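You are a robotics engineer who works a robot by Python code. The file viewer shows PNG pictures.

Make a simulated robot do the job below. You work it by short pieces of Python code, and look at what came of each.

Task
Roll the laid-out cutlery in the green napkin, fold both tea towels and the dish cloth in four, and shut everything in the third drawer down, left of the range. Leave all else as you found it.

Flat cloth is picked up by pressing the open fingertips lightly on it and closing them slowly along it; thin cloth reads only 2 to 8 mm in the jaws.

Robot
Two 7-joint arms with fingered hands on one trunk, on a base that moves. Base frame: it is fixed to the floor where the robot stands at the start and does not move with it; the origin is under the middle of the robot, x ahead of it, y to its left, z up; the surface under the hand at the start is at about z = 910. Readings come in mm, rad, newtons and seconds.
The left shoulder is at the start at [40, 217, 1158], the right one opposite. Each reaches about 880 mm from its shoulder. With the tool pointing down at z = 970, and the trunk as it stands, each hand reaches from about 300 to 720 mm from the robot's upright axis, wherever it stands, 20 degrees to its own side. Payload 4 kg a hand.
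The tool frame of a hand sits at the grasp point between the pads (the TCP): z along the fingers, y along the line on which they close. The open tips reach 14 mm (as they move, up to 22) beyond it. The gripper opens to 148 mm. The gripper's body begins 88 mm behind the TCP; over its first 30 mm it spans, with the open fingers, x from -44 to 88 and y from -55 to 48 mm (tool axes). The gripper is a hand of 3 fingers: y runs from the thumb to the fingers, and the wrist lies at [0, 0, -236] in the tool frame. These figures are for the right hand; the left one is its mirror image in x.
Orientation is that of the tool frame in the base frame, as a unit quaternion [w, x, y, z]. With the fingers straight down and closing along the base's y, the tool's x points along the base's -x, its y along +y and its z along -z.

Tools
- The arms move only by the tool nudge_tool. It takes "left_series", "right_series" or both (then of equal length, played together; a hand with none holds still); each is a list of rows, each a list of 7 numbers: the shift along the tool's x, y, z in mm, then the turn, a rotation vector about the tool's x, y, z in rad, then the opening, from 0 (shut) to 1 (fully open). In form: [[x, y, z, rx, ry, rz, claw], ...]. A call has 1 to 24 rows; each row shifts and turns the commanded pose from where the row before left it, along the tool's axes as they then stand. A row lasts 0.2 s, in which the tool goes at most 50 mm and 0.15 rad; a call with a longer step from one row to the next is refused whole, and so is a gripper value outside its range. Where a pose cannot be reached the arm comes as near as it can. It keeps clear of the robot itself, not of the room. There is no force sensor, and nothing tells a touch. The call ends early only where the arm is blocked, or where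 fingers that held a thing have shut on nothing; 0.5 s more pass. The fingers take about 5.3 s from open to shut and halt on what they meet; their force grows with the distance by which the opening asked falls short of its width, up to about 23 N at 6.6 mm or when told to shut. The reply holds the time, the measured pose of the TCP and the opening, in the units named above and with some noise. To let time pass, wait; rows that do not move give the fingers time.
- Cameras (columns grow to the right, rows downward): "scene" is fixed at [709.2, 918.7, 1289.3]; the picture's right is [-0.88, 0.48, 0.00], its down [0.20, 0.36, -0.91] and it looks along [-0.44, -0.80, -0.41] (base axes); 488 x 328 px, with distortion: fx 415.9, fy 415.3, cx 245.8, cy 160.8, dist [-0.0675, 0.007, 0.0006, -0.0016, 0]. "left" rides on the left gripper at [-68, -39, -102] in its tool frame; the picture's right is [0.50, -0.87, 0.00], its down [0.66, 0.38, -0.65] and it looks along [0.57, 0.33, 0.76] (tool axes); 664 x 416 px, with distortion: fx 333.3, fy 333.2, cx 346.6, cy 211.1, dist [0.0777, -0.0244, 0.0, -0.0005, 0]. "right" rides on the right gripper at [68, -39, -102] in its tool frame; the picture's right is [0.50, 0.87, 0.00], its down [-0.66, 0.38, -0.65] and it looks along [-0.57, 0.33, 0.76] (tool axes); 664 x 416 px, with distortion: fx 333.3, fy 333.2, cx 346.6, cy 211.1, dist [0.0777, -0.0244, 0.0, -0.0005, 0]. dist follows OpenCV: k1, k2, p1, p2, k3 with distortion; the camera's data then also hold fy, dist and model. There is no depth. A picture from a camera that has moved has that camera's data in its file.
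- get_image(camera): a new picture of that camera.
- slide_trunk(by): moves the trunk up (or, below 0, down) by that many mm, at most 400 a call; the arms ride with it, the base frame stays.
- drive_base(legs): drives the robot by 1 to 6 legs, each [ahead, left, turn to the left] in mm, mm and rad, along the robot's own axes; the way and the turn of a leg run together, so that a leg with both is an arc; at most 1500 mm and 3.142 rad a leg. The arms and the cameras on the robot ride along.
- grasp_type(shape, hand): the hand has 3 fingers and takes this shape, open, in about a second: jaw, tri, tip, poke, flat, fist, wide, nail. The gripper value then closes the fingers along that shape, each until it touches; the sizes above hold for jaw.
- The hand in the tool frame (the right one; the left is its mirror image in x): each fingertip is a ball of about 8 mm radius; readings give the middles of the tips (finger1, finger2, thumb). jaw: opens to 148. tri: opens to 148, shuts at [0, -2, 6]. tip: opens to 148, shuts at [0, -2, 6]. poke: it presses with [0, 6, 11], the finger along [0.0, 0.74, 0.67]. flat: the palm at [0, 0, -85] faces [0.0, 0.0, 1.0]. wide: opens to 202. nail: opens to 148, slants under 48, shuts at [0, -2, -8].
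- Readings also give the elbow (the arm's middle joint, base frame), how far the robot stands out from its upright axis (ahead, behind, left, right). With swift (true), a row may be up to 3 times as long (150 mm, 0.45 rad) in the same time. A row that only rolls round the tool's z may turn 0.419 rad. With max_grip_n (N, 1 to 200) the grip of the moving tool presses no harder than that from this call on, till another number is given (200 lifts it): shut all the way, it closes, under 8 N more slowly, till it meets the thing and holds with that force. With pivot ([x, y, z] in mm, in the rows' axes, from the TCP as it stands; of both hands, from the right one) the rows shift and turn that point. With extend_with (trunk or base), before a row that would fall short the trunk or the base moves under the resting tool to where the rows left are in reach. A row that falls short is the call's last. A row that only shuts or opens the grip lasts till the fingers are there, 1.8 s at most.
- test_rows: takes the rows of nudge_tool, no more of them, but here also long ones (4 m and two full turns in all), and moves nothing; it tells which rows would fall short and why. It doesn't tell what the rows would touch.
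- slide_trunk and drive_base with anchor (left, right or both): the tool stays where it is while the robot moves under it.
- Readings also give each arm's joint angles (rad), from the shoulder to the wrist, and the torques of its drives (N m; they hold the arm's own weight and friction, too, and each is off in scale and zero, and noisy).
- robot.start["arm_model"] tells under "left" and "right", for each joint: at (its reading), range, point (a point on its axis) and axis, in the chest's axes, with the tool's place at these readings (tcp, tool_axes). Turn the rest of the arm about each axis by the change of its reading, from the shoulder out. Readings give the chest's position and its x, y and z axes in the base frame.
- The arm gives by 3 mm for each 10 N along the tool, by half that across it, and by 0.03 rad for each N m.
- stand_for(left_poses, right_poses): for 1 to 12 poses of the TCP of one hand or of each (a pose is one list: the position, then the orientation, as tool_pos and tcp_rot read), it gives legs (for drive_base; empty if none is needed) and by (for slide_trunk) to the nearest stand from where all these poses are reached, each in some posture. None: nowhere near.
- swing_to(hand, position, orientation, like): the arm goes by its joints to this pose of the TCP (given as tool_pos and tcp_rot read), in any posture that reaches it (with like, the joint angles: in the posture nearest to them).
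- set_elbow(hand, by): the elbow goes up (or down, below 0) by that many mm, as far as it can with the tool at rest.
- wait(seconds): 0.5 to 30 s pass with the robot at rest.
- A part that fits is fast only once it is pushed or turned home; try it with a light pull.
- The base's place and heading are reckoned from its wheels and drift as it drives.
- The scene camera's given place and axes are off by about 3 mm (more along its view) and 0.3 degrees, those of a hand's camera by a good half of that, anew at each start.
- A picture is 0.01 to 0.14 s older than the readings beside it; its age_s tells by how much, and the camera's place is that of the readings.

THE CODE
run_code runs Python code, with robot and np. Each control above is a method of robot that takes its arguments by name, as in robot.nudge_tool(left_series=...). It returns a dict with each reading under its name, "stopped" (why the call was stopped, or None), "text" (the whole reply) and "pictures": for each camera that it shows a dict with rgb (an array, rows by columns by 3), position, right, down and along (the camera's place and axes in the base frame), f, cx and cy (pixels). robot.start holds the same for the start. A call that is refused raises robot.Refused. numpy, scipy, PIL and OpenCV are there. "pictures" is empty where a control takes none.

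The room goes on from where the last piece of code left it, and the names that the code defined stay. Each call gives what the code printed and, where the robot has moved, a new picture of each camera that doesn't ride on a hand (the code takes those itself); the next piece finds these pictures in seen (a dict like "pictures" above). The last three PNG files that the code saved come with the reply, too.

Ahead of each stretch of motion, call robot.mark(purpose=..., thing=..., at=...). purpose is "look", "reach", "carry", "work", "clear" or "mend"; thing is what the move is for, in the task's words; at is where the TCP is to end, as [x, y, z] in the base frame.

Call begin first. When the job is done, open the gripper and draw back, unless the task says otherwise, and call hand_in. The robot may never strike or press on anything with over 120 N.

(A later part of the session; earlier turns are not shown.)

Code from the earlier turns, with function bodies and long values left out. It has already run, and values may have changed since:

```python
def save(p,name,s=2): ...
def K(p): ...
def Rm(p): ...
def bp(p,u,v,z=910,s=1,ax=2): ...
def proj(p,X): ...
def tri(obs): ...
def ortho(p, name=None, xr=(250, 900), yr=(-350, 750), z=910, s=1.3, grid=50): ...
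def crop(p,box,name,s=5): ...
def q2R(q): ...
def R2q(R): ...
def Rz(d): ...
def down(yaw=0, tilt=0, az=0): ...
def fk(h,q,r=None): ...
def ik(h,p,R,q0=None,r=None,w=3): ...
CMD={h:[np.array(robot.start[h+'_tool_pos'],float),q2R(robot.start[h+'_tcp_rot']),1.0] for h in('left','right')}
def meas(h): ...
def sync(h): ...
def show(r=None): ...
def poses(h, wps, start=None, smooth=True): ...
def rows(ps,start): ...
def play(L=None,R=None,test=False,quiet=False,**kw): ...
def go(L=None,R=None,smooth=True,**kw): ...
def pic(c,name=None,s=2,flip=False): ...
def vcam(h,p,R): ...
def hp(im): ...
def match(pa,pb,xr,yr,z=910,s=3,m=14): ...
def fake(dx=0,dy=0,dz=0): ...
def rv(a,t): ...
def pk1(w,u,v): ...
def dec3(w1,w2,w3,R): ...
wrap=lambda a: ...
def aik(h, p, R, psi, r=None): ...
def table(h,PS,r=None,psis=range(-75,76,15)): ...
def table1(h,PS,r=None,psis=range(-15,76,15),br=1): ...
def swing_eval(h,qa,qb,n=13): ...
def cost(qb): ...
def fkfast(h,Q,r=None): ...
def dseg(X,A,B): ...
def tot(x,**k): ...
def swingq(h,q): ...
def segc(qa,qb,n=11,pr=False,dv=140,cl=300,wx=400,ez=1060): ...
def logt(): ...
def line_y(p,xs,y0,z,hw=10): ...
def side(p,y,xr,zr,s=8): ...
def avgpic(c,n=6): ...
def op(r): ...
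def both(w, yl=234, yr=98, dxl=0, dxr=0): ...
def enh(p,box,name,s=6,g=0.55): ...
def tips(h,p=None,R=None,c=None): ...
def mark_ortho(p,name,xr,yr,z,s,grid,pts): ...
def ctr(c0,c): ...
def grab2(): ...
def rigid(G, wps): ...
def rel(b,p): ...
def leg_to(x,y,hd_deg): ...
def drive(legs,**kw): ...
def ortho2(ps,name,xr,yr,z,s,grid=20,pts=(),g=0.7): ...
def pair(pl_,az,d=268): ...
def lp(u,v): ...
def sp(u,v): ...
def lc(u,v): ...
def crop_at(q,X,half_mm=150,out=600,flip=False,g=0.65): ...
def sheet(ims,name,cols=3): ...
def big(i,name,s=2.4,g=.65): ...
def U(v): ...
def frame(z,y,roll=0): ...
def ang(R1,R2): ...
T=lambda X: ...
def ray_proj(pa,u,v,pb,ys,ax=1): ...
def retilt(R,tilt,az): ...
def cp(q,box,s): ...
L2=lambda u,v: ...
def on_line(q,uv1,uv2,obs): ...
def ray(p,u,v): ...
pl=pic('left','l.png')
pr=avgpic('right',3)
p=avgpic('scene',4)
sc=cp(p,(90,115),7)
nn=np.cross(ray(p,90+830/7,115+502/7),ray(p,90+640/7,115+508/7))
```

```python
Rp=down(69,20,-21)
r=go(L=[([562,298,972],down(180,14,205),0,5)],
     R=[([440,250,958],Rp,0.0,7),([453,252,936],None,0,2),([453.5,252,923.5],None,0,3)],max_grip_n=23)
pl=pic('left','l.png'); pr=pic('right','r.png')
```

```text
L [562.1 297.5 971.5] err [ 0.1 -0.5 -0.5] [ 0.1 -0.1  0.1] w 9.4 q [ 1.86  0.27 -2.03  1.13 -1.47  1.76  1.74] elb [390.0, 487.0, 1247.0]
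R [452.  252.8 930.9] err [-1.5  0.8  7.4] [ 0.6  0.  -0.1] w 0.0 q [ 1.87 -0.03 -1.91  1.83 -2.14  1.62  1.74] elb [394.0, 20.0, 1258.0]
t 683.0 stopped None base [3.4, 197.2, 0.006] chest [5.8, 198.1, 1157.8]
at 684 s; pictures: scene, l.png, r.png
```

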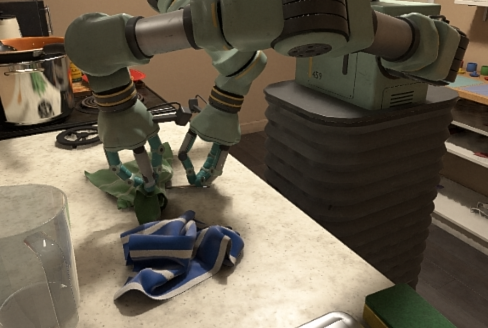

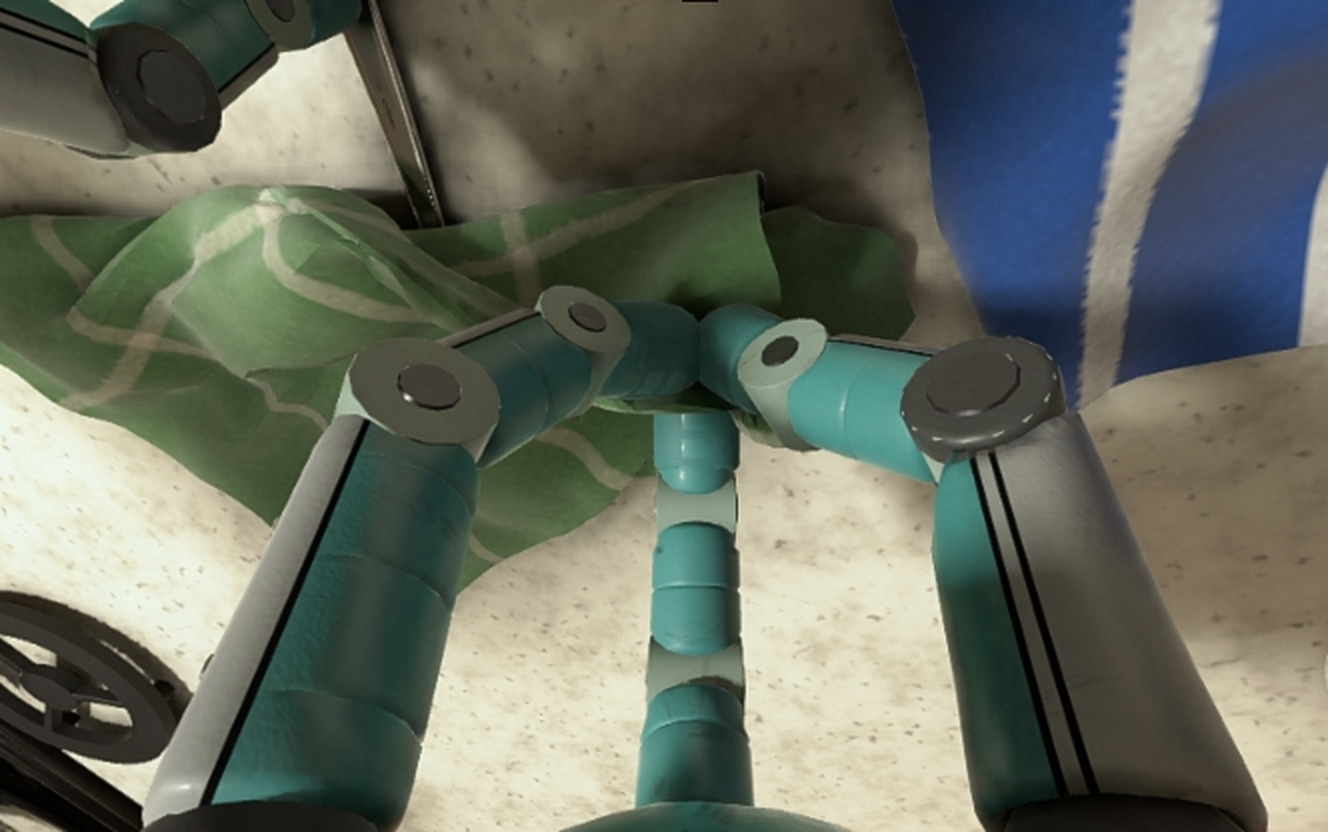

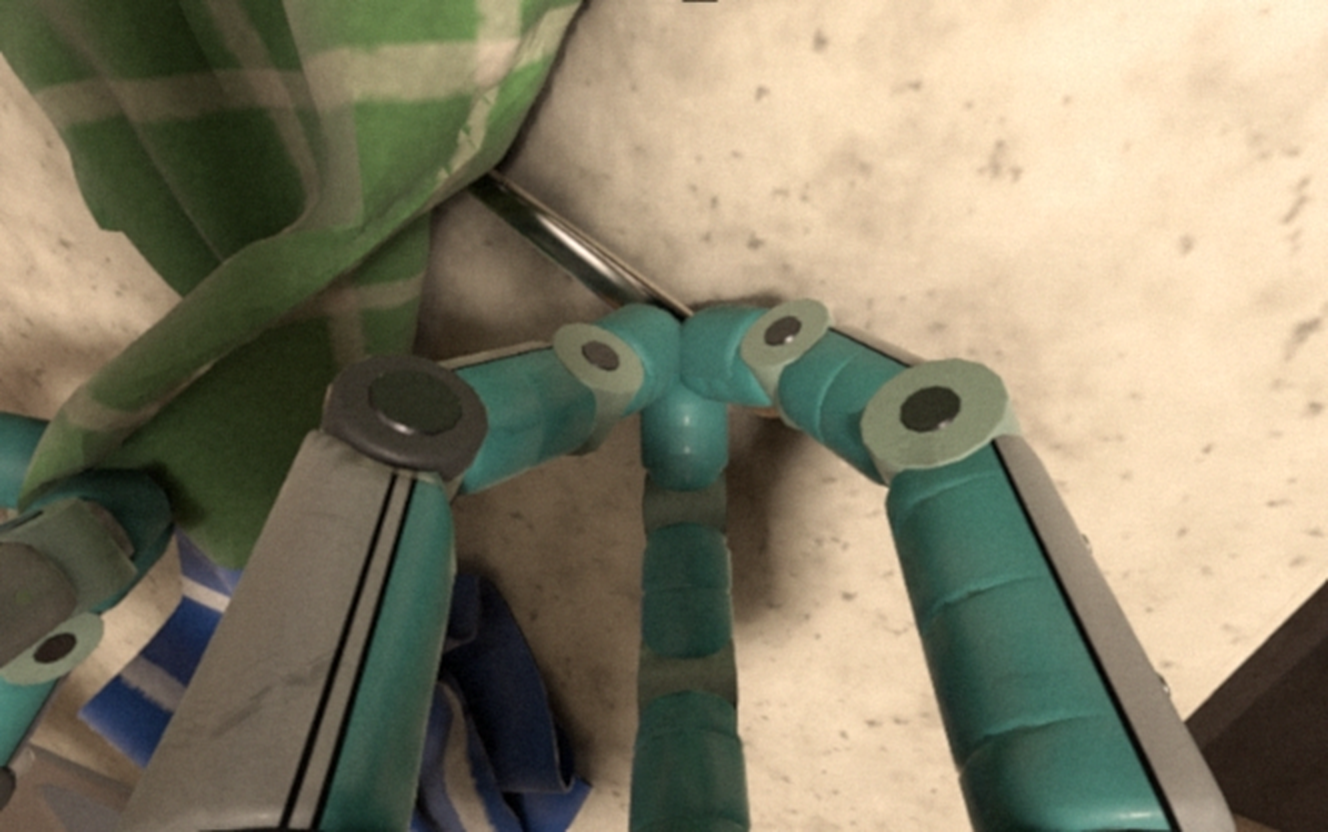

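```python
r=go(L=[([635,240,968],down(180,12,0),0,4),([690,222,962],down(180,22,0),0,6)],max_grip_n=23)
pl=pic('left','l.png'); pr=pic('right','r.png'); p=avgpic('scene',3); enh(p,(50,115,240,235),'s.png',7,0.7)
```

```text
L [690.3 221.2 962. ] err [ 0.3 -0.8  0. ] [-0.2 -0.1 -0. ] w 9.1 q [ 1.82  0.07 -2.03  1.05 -1.81  1.28  2.2 ] elb [400.0, 412.0, 1237.0]
R [453.4 252.5 929.5] err [-0.1  0.5  6. ] [ 0.2 -0.1 -0.1] w 5.0 q [ 1.87 -0.03 -1.92  1.83 -2.14  1.62  1.74] elb [394.0, 21.0, 1257.0]
t 690.9 stopped None base [3.4, 197.2, 0.006] chest [6.9, 198.0, 1157.8]
at 691 s; pictures: scene, l.png, r.png, s.png
```

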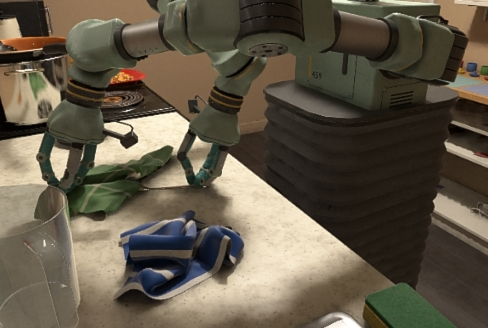

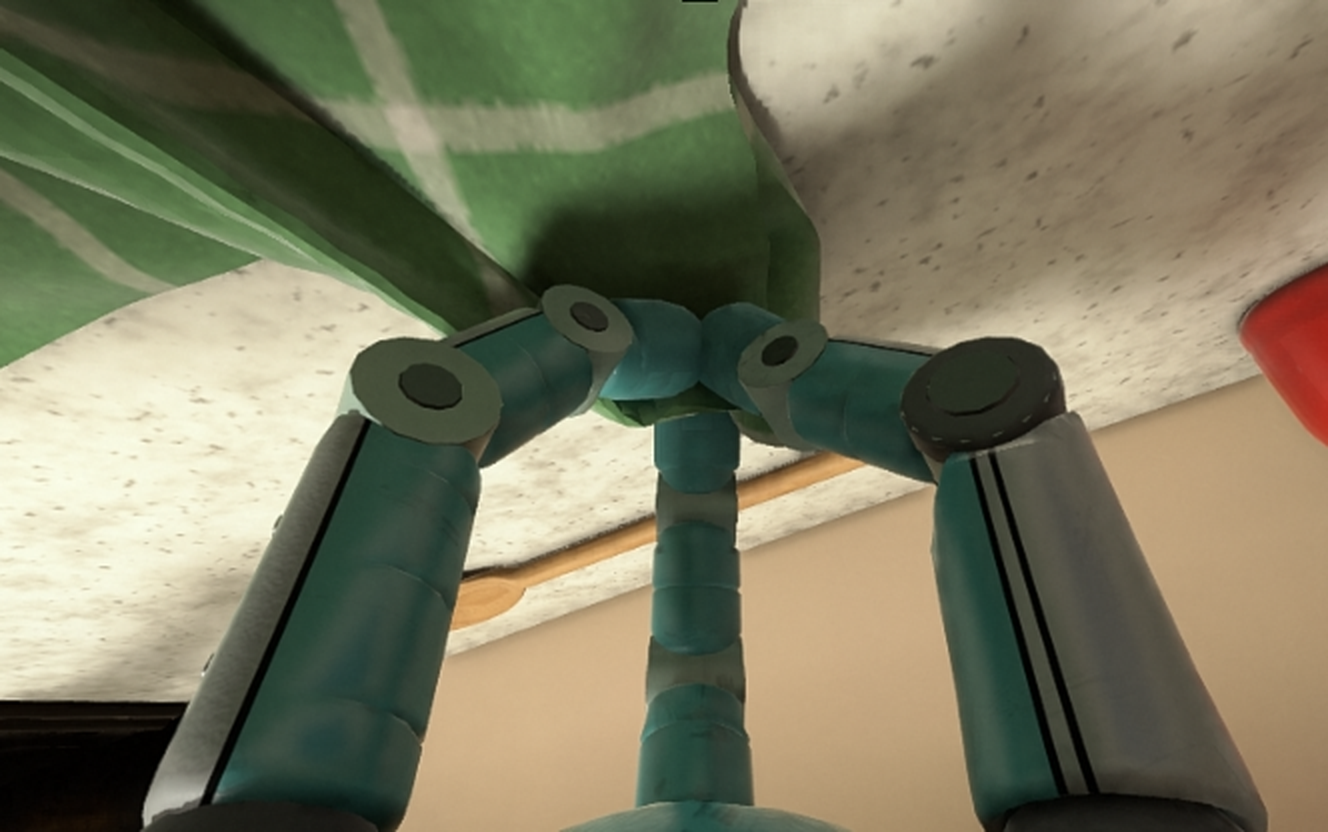

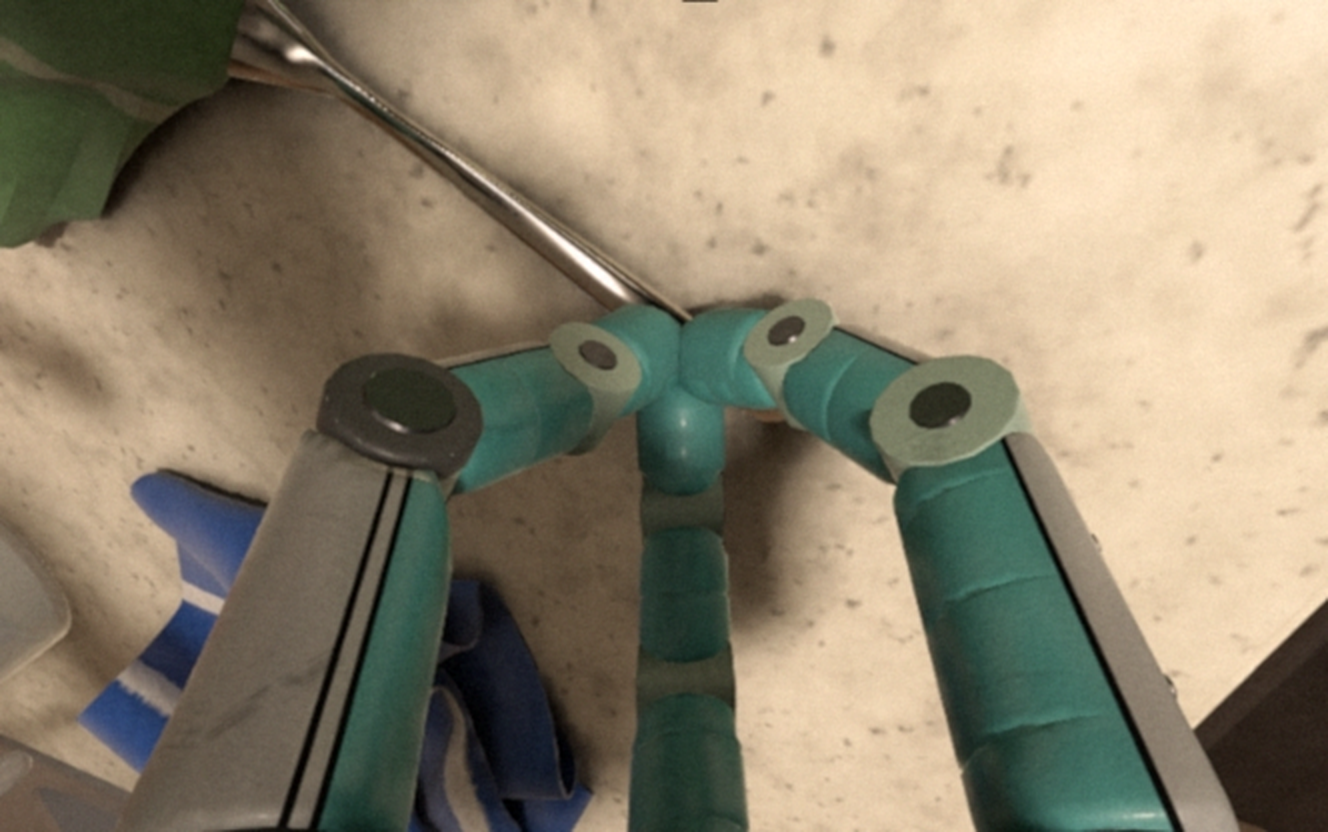

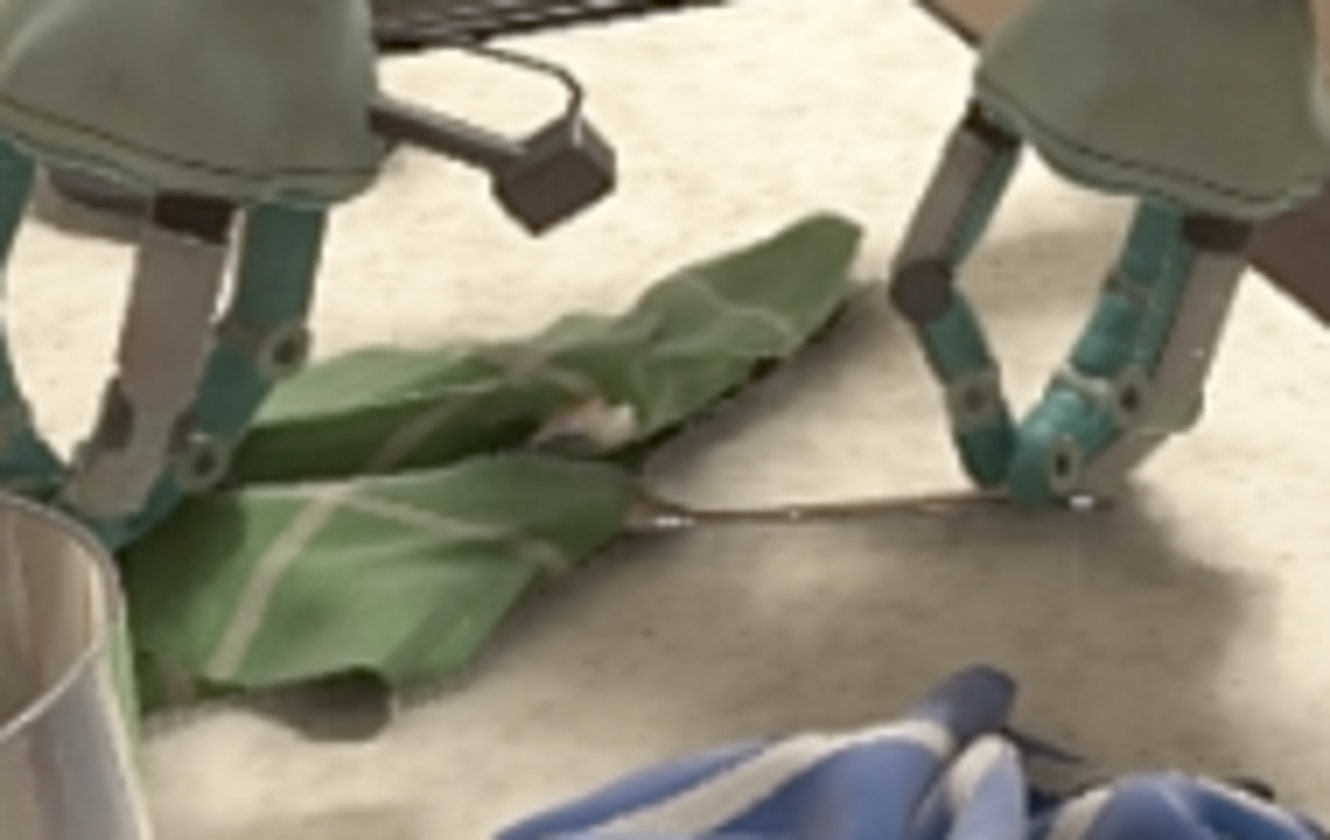

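```python
L=[([768,205,968],down(180,36,0),0,8)]
r=go(L=L,test=True); ok='every row' in r['text']; print(ok)
if ok: r=go(L=L)
pr=pic('right','r.png'); p=avgpic('scene',3); enh(p,(20,115,230,245),'s.png',7,0.7)
```

```text
left rows 8 max step 10.0 0.031
every row is in reach
left fingertips at the last pose, as now bent (base frame): [[764.0, 203.0, 961.0], [776.0, 202.0, 969.0], [770.0, 214.0, 965.0]]
True
L [768.7 204.2 967.7] err [ 0.7 -0.8 -0.3] [-0.   0.3 -0.3] w 8.9 q [ 1.73 -0.06 -2.03  0.76 -1.91  1.1   2.21] elb [402.0, 367.0, 1203.0]
R [454.2 252.1 928.5] err [0.7 0.1 5. ] [ 0.3 -0.1 -0.2] w 7.2 q [ 1.87 -0.03 -1.92  1.83 -2.14  1.62  1.74] elb [394.0, 22.0, 1257.0]
t 693.3 stopped None base [3.4, 197.2, 0.006] chest [7.3, 197.6, 1157.8]
at 695 s; pictures: scene, r.png, s.png
```

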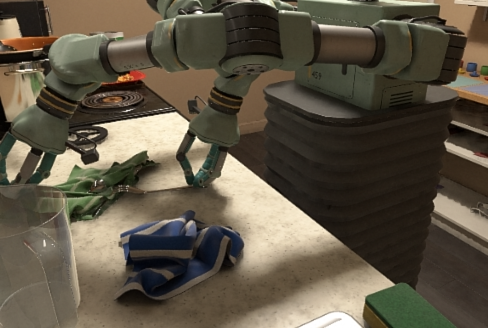

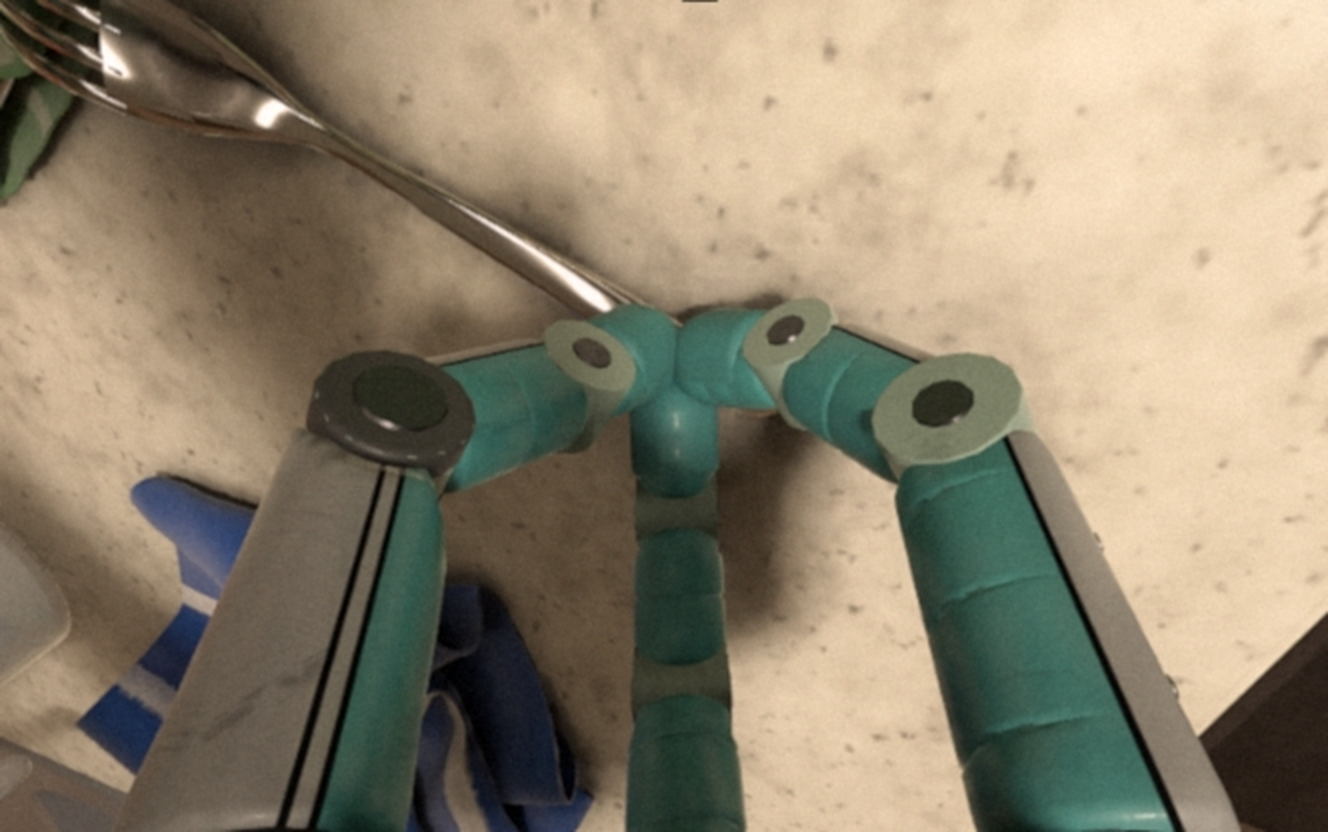

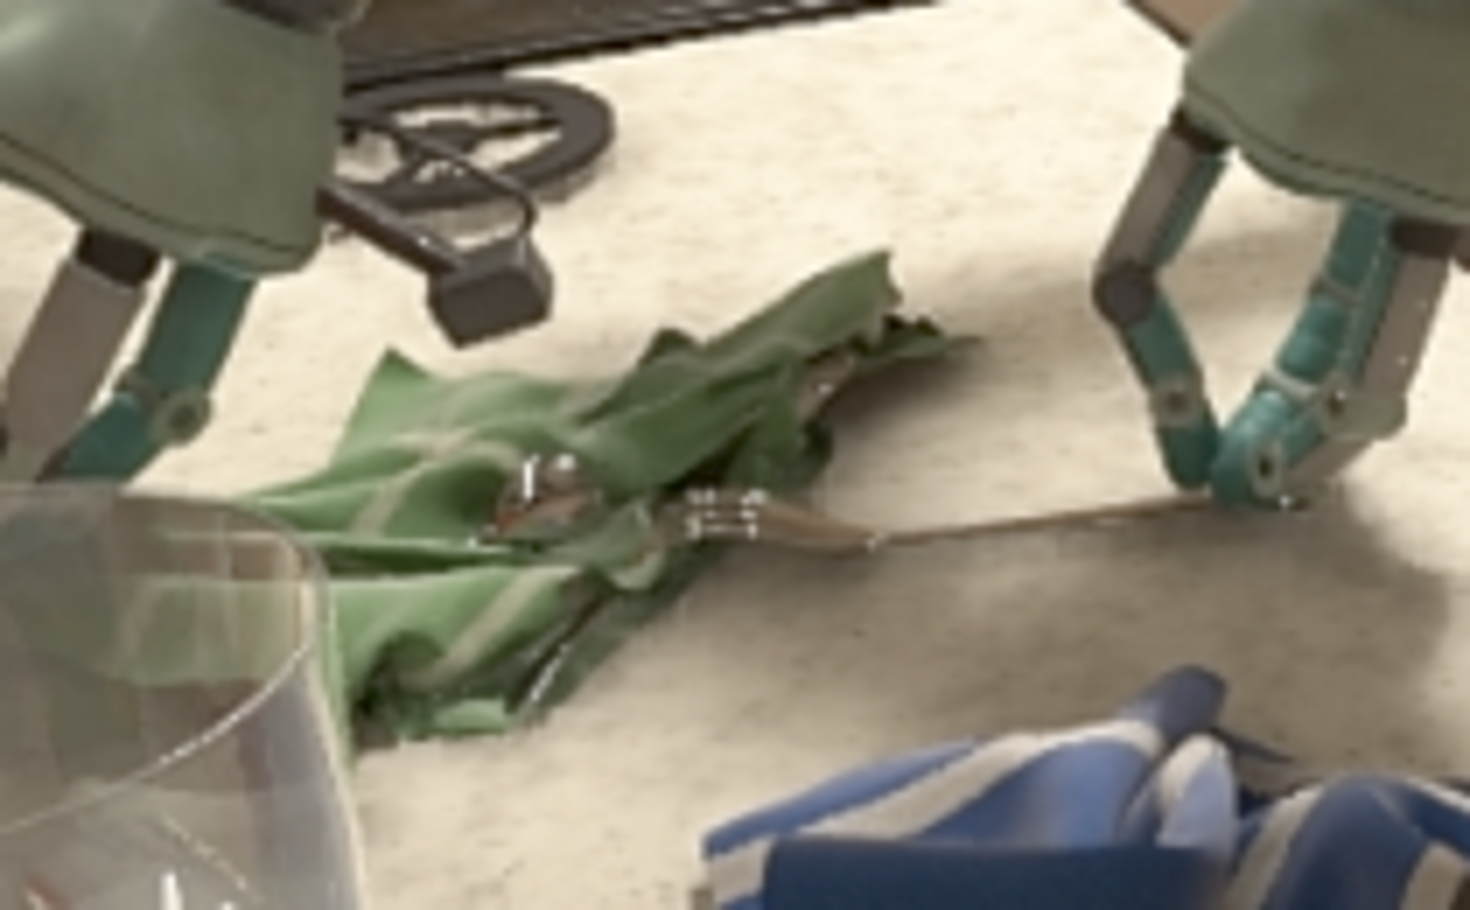

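```python
r=go(R=[([372,272,925],None,0,8)])
pr=pic('right','r.png'); p=avgpic('scene',3); enh(p,(20,115,260,245),'s.png',6,0.7)
```

```text
L [769.5 203.9 967.6] err [ 1.5 -1.1 -0.4] [-0.1  0.1 -0.1] w 8.9 q [ 1.75 -0.06 -2.06  0.76 -1.87  1.09  2.21] elb [401.0, 366.0, 1204.0]
R [371.9 271.3 926.3] err [-0.1 -0.7  1.3] [ 0.2  0.2 -0.1] w 0.0 q [ 1.62 -0.09 -1.63  2.   -2.55  2.2   1.67] elb [404.0, 44.0, 1171.0]
t 702.3 stopped None base [3.4, 197.2, 0.006] chest [8.3, 197.8, 1153.5]
at 703 s; pictures: scene, r.png, s.png
```

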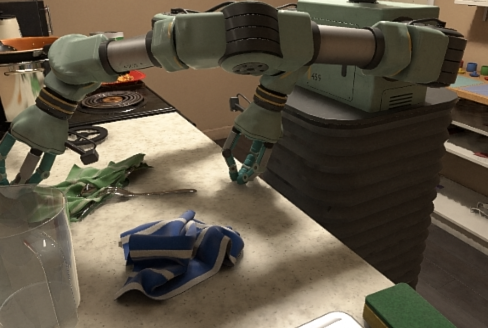

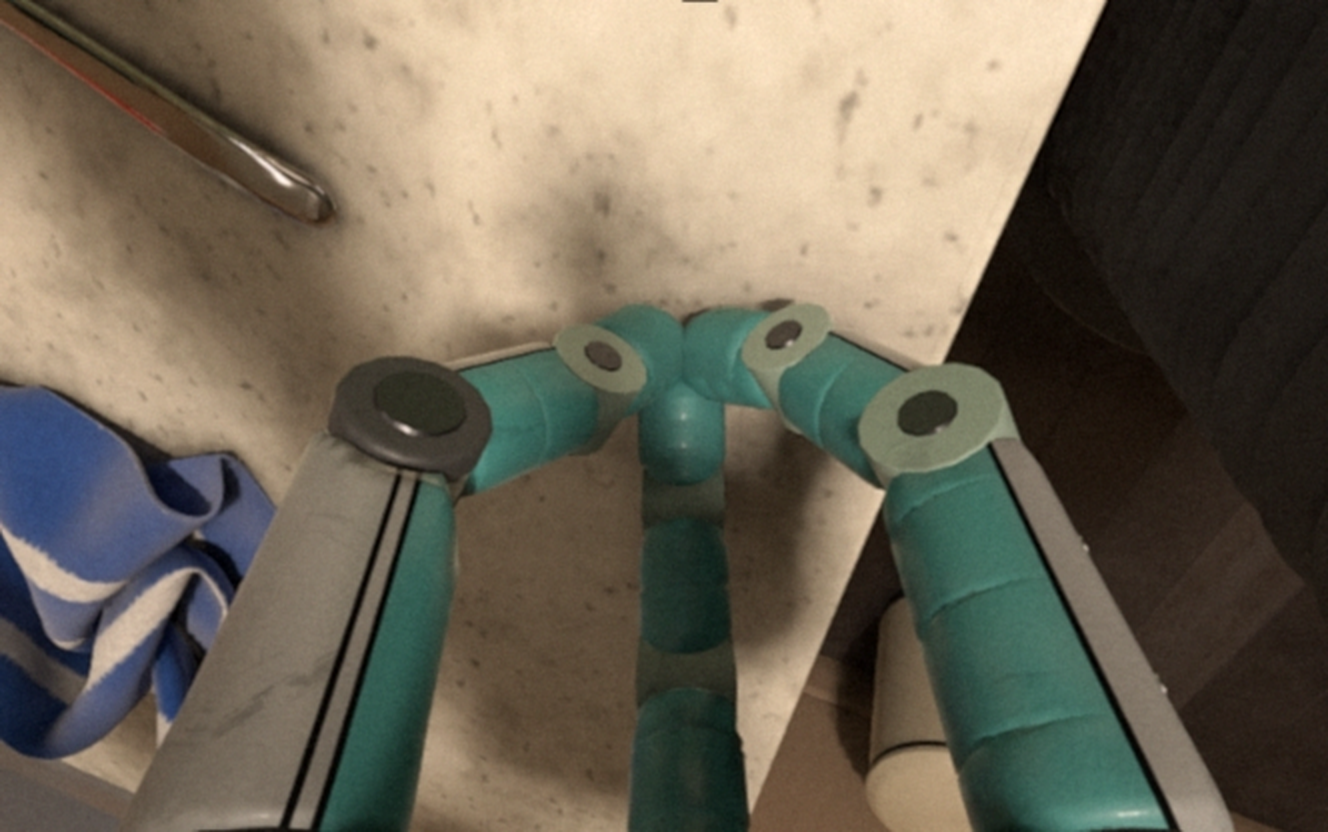

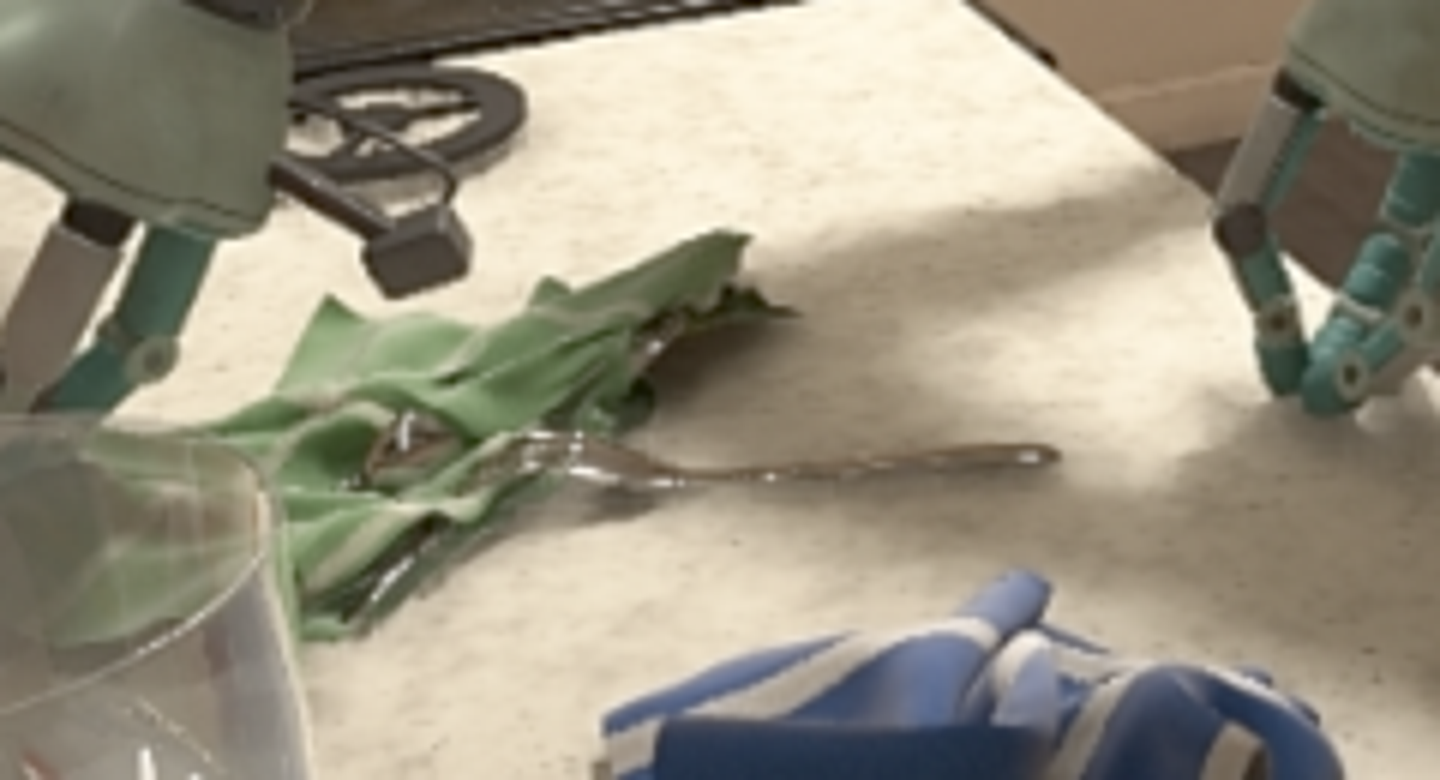

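```python
e0=bp(pr,318,203,915.5,2); e1=bp(pr,10,12,916,2); print(e0,e1)
dd=(e1-e0)[:2]; dd/=np.linalg.norm(dd); azf=np.degrees(np.arctan2(dd[1],dd[0])); pin=e0[:2]+dd*28; print(azf,pin)
Rp=down(90+azf,14,azf)
r=go(R=[([385,270,950],None,0,1),([pin[0]-6,pin[1],948],Rp,0,3),([pin[0]+1,pin[1],935],None,0,1),([pin[0]+1,pin[1],923],None,0,3)],max_grip_n=23)
L=[([826,205,975],down(180,54,0),0,7)]
r=go(L=L,test=True); ok='every row' in r['text']; print(ok)
if ok: r=go(L=L)
pr=pic('right','r.png'); p=avgpic('scene',3); enh(p,(0,115,240,245),'s.png',6,0.7)
```

```text
[462.3  263.51 915.5 ] [530.32 242.51 916.  ]
-17.15656319205047 [489.05 255.25]
L [769.4 204.  967.4] err [ 1.4 -1.  -0.6] [-0.1  0.1 -0.1] w 8.9 q [ 1.75 -0.06 -2.06  0.76 -1.88  1.09  2.21] elb [401.0, 366.0, 1203.0]
R [380.8 270.  942.5] err [-109.25   14.75   19.5 ] [-1.8 -5.4 -4. ] w 0.5 q [ 1.58 -0.07 -1.53  1.98 -2.68  2.37  1.5 ] elb [405.0, 39.0, 1157.0]
t 704.2 stopped None base [3.4, 197.2, 0.006] chest [8.2, 197.7, 1153.3]
left rows 7 max step 8.3 0.045
left hand would fall short: row 2, 3, 4, 5, 6, 7 (row 2: the arm would meet the other arm; short by 9.0 mm and 0.052 rad; no clear posture reaches the last pose from here; it does with the base 100.0 mm ahead and 0.0 to the left; it does with the tool turned by [-0.209, -0.367, -0.297] rad about the base axes; with extend_with the robot looks for a place from which the rows are in reach)
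left fingertips at the last pose, as now bent (base frame): [[823.0, 207.0, 968.0], [833.0, 200.0, 977.0], [829.0, 213.0, 972.0]]
False
at 705 s; pictures: scene, r.png, s.png
```

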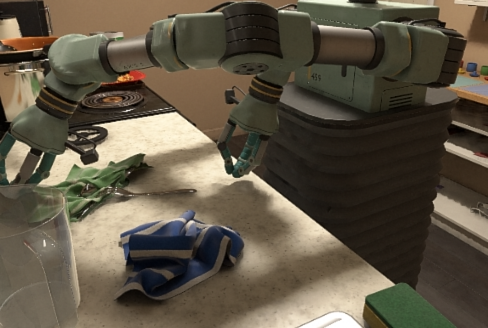

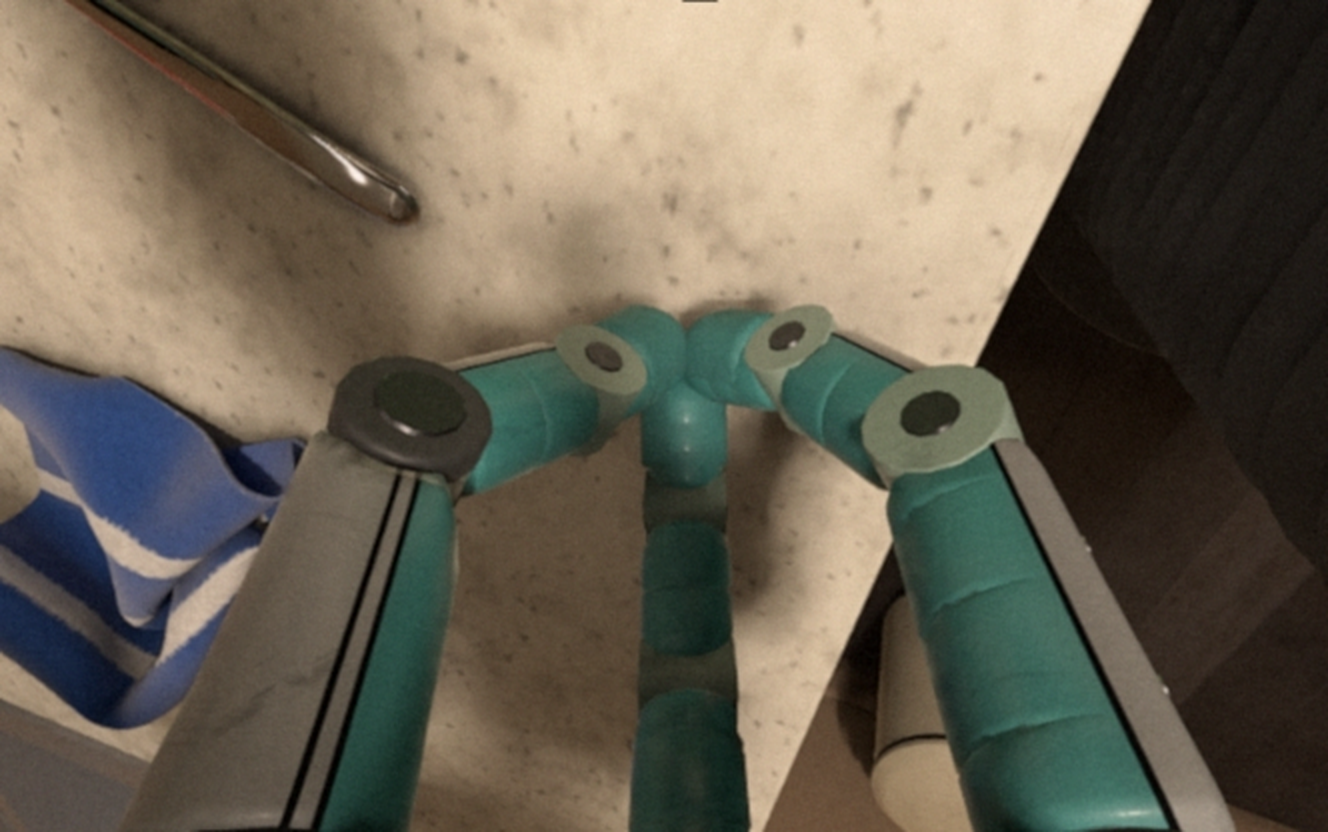

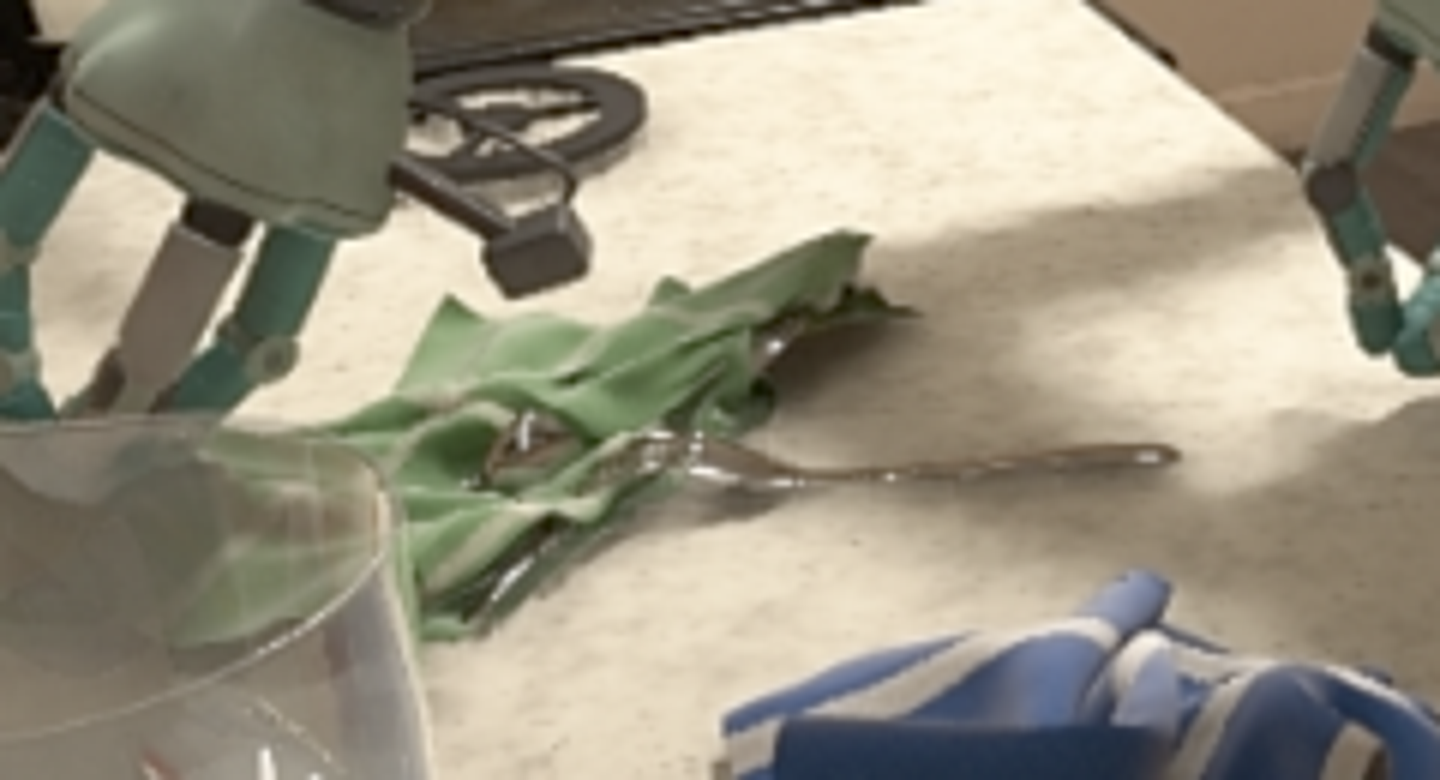

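```python
sync('right'); CMD['right'][2]=0
Rp=down(0,32,80)
off=Rp@np.array([0,-8.,6]); tc=np.array([pin[0],pin[1],924.5])-off; print(tc)
Rw=[([405,235,950],down(50,24,30),0,4),([tc[0]-4,tc[1]-3,950],Rp,0,7),(tc+[0,0,3],None,0,1),(tc+[0,0,-5],None,0,3)]
r=go(R=Rw,test=True); ok='every row' in r['text']
if ok:
    r=go(R=Rw)
    L=[([826,205,975],down(180,54,0),0,7)]
    r=go(L=L,test=True); ok='every row' in r['text']
    pr=pic('right','r.png')
```

```text
[488.29 258.94 933.76]
right rows 15 max step 14.2 0.149
every row is in reach
right fingertips at the last pose, as now bent (base frame): [[483.0, 265.0, 924.0], [496.0, 264.0, 925.0], [489.0, 254.0, 918.0]]
L [769.4 203.2 967.3] err [ 1.4 -1.8 -0.7] [-0.1  0.1 -0.1] w 8.9 q [ 1.75 -0.06 -2.06  0.76 -1.88  1.09  2.21] elb [401.0, 366.0, 1203.0]
R [488.5 258.7 930.7] err [ 0.21 -0.24  1.94] [ 0.1 -0.2  0.1] w 3.1 q [ 1.13  0.3  -1.01  1.83 -2.45  1.8   2.34] elb [372.0, -101.0, 1014.0]
t 708.4 stopped None base [3.4, 197.2, 0.006] chest [8.1, 196.8, 1152.1]
left rows 7 max step 8.3 0.045
every row is in reach
left fingertips at the last pose, as now bent (base frame): [[823.0, 207.0, 968.0], [833.0, 200.0, 977.0], [829.0, 213.0, 972.0]]
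at 709 s; pictures: scene, r.png
```

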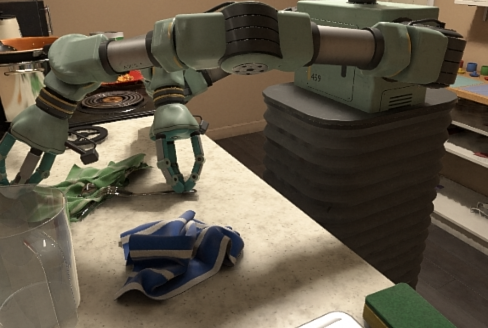

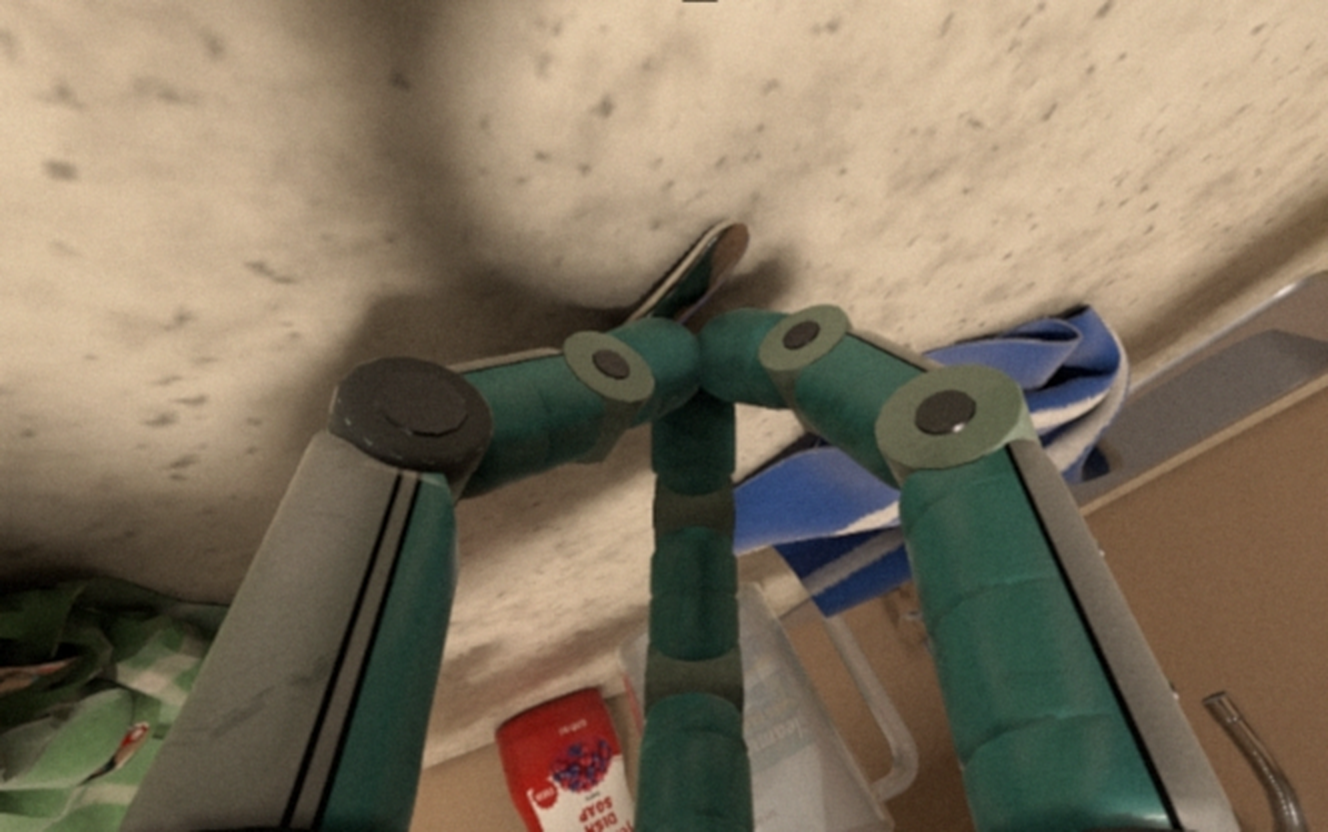

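```python
r=go(L=[(None,None,0,1),([826,205,972],down(180,54,0),0,8)],R=[(tc+[0,0,-8],None,0,1)])
pr=pic('right','r.png'); p=avgpic('scene',3); enh(p,(0,115,240,245),'s.png',6,0.7)
```

```text
L [825.4 204.4 971.8] err [-0.6 -0.6 -0.2] [ 0.1 -0.3 -0.2] w 8.9 q [ 1.68 -0.09 -2.13  0.72 -2.2   0.82  2.6 ] elb [403.0, 359.0, 1175.0]
R [487.6 258.5 926.1] err [-0.69 -0.44  0.34] [-0.1 -0.1  0.2] w 12.0 q [ 1.12  0.3  -1.02  1.83 -2.45  1.79  2.33] elb [371.0, -102.0, 1012.0]
t 716.2 stopped None base [3.4, 197.2, 0.006] chest [8.3, 197.0, 1152.1]
at 718 s; pictures: scene, r.png, s.png
```

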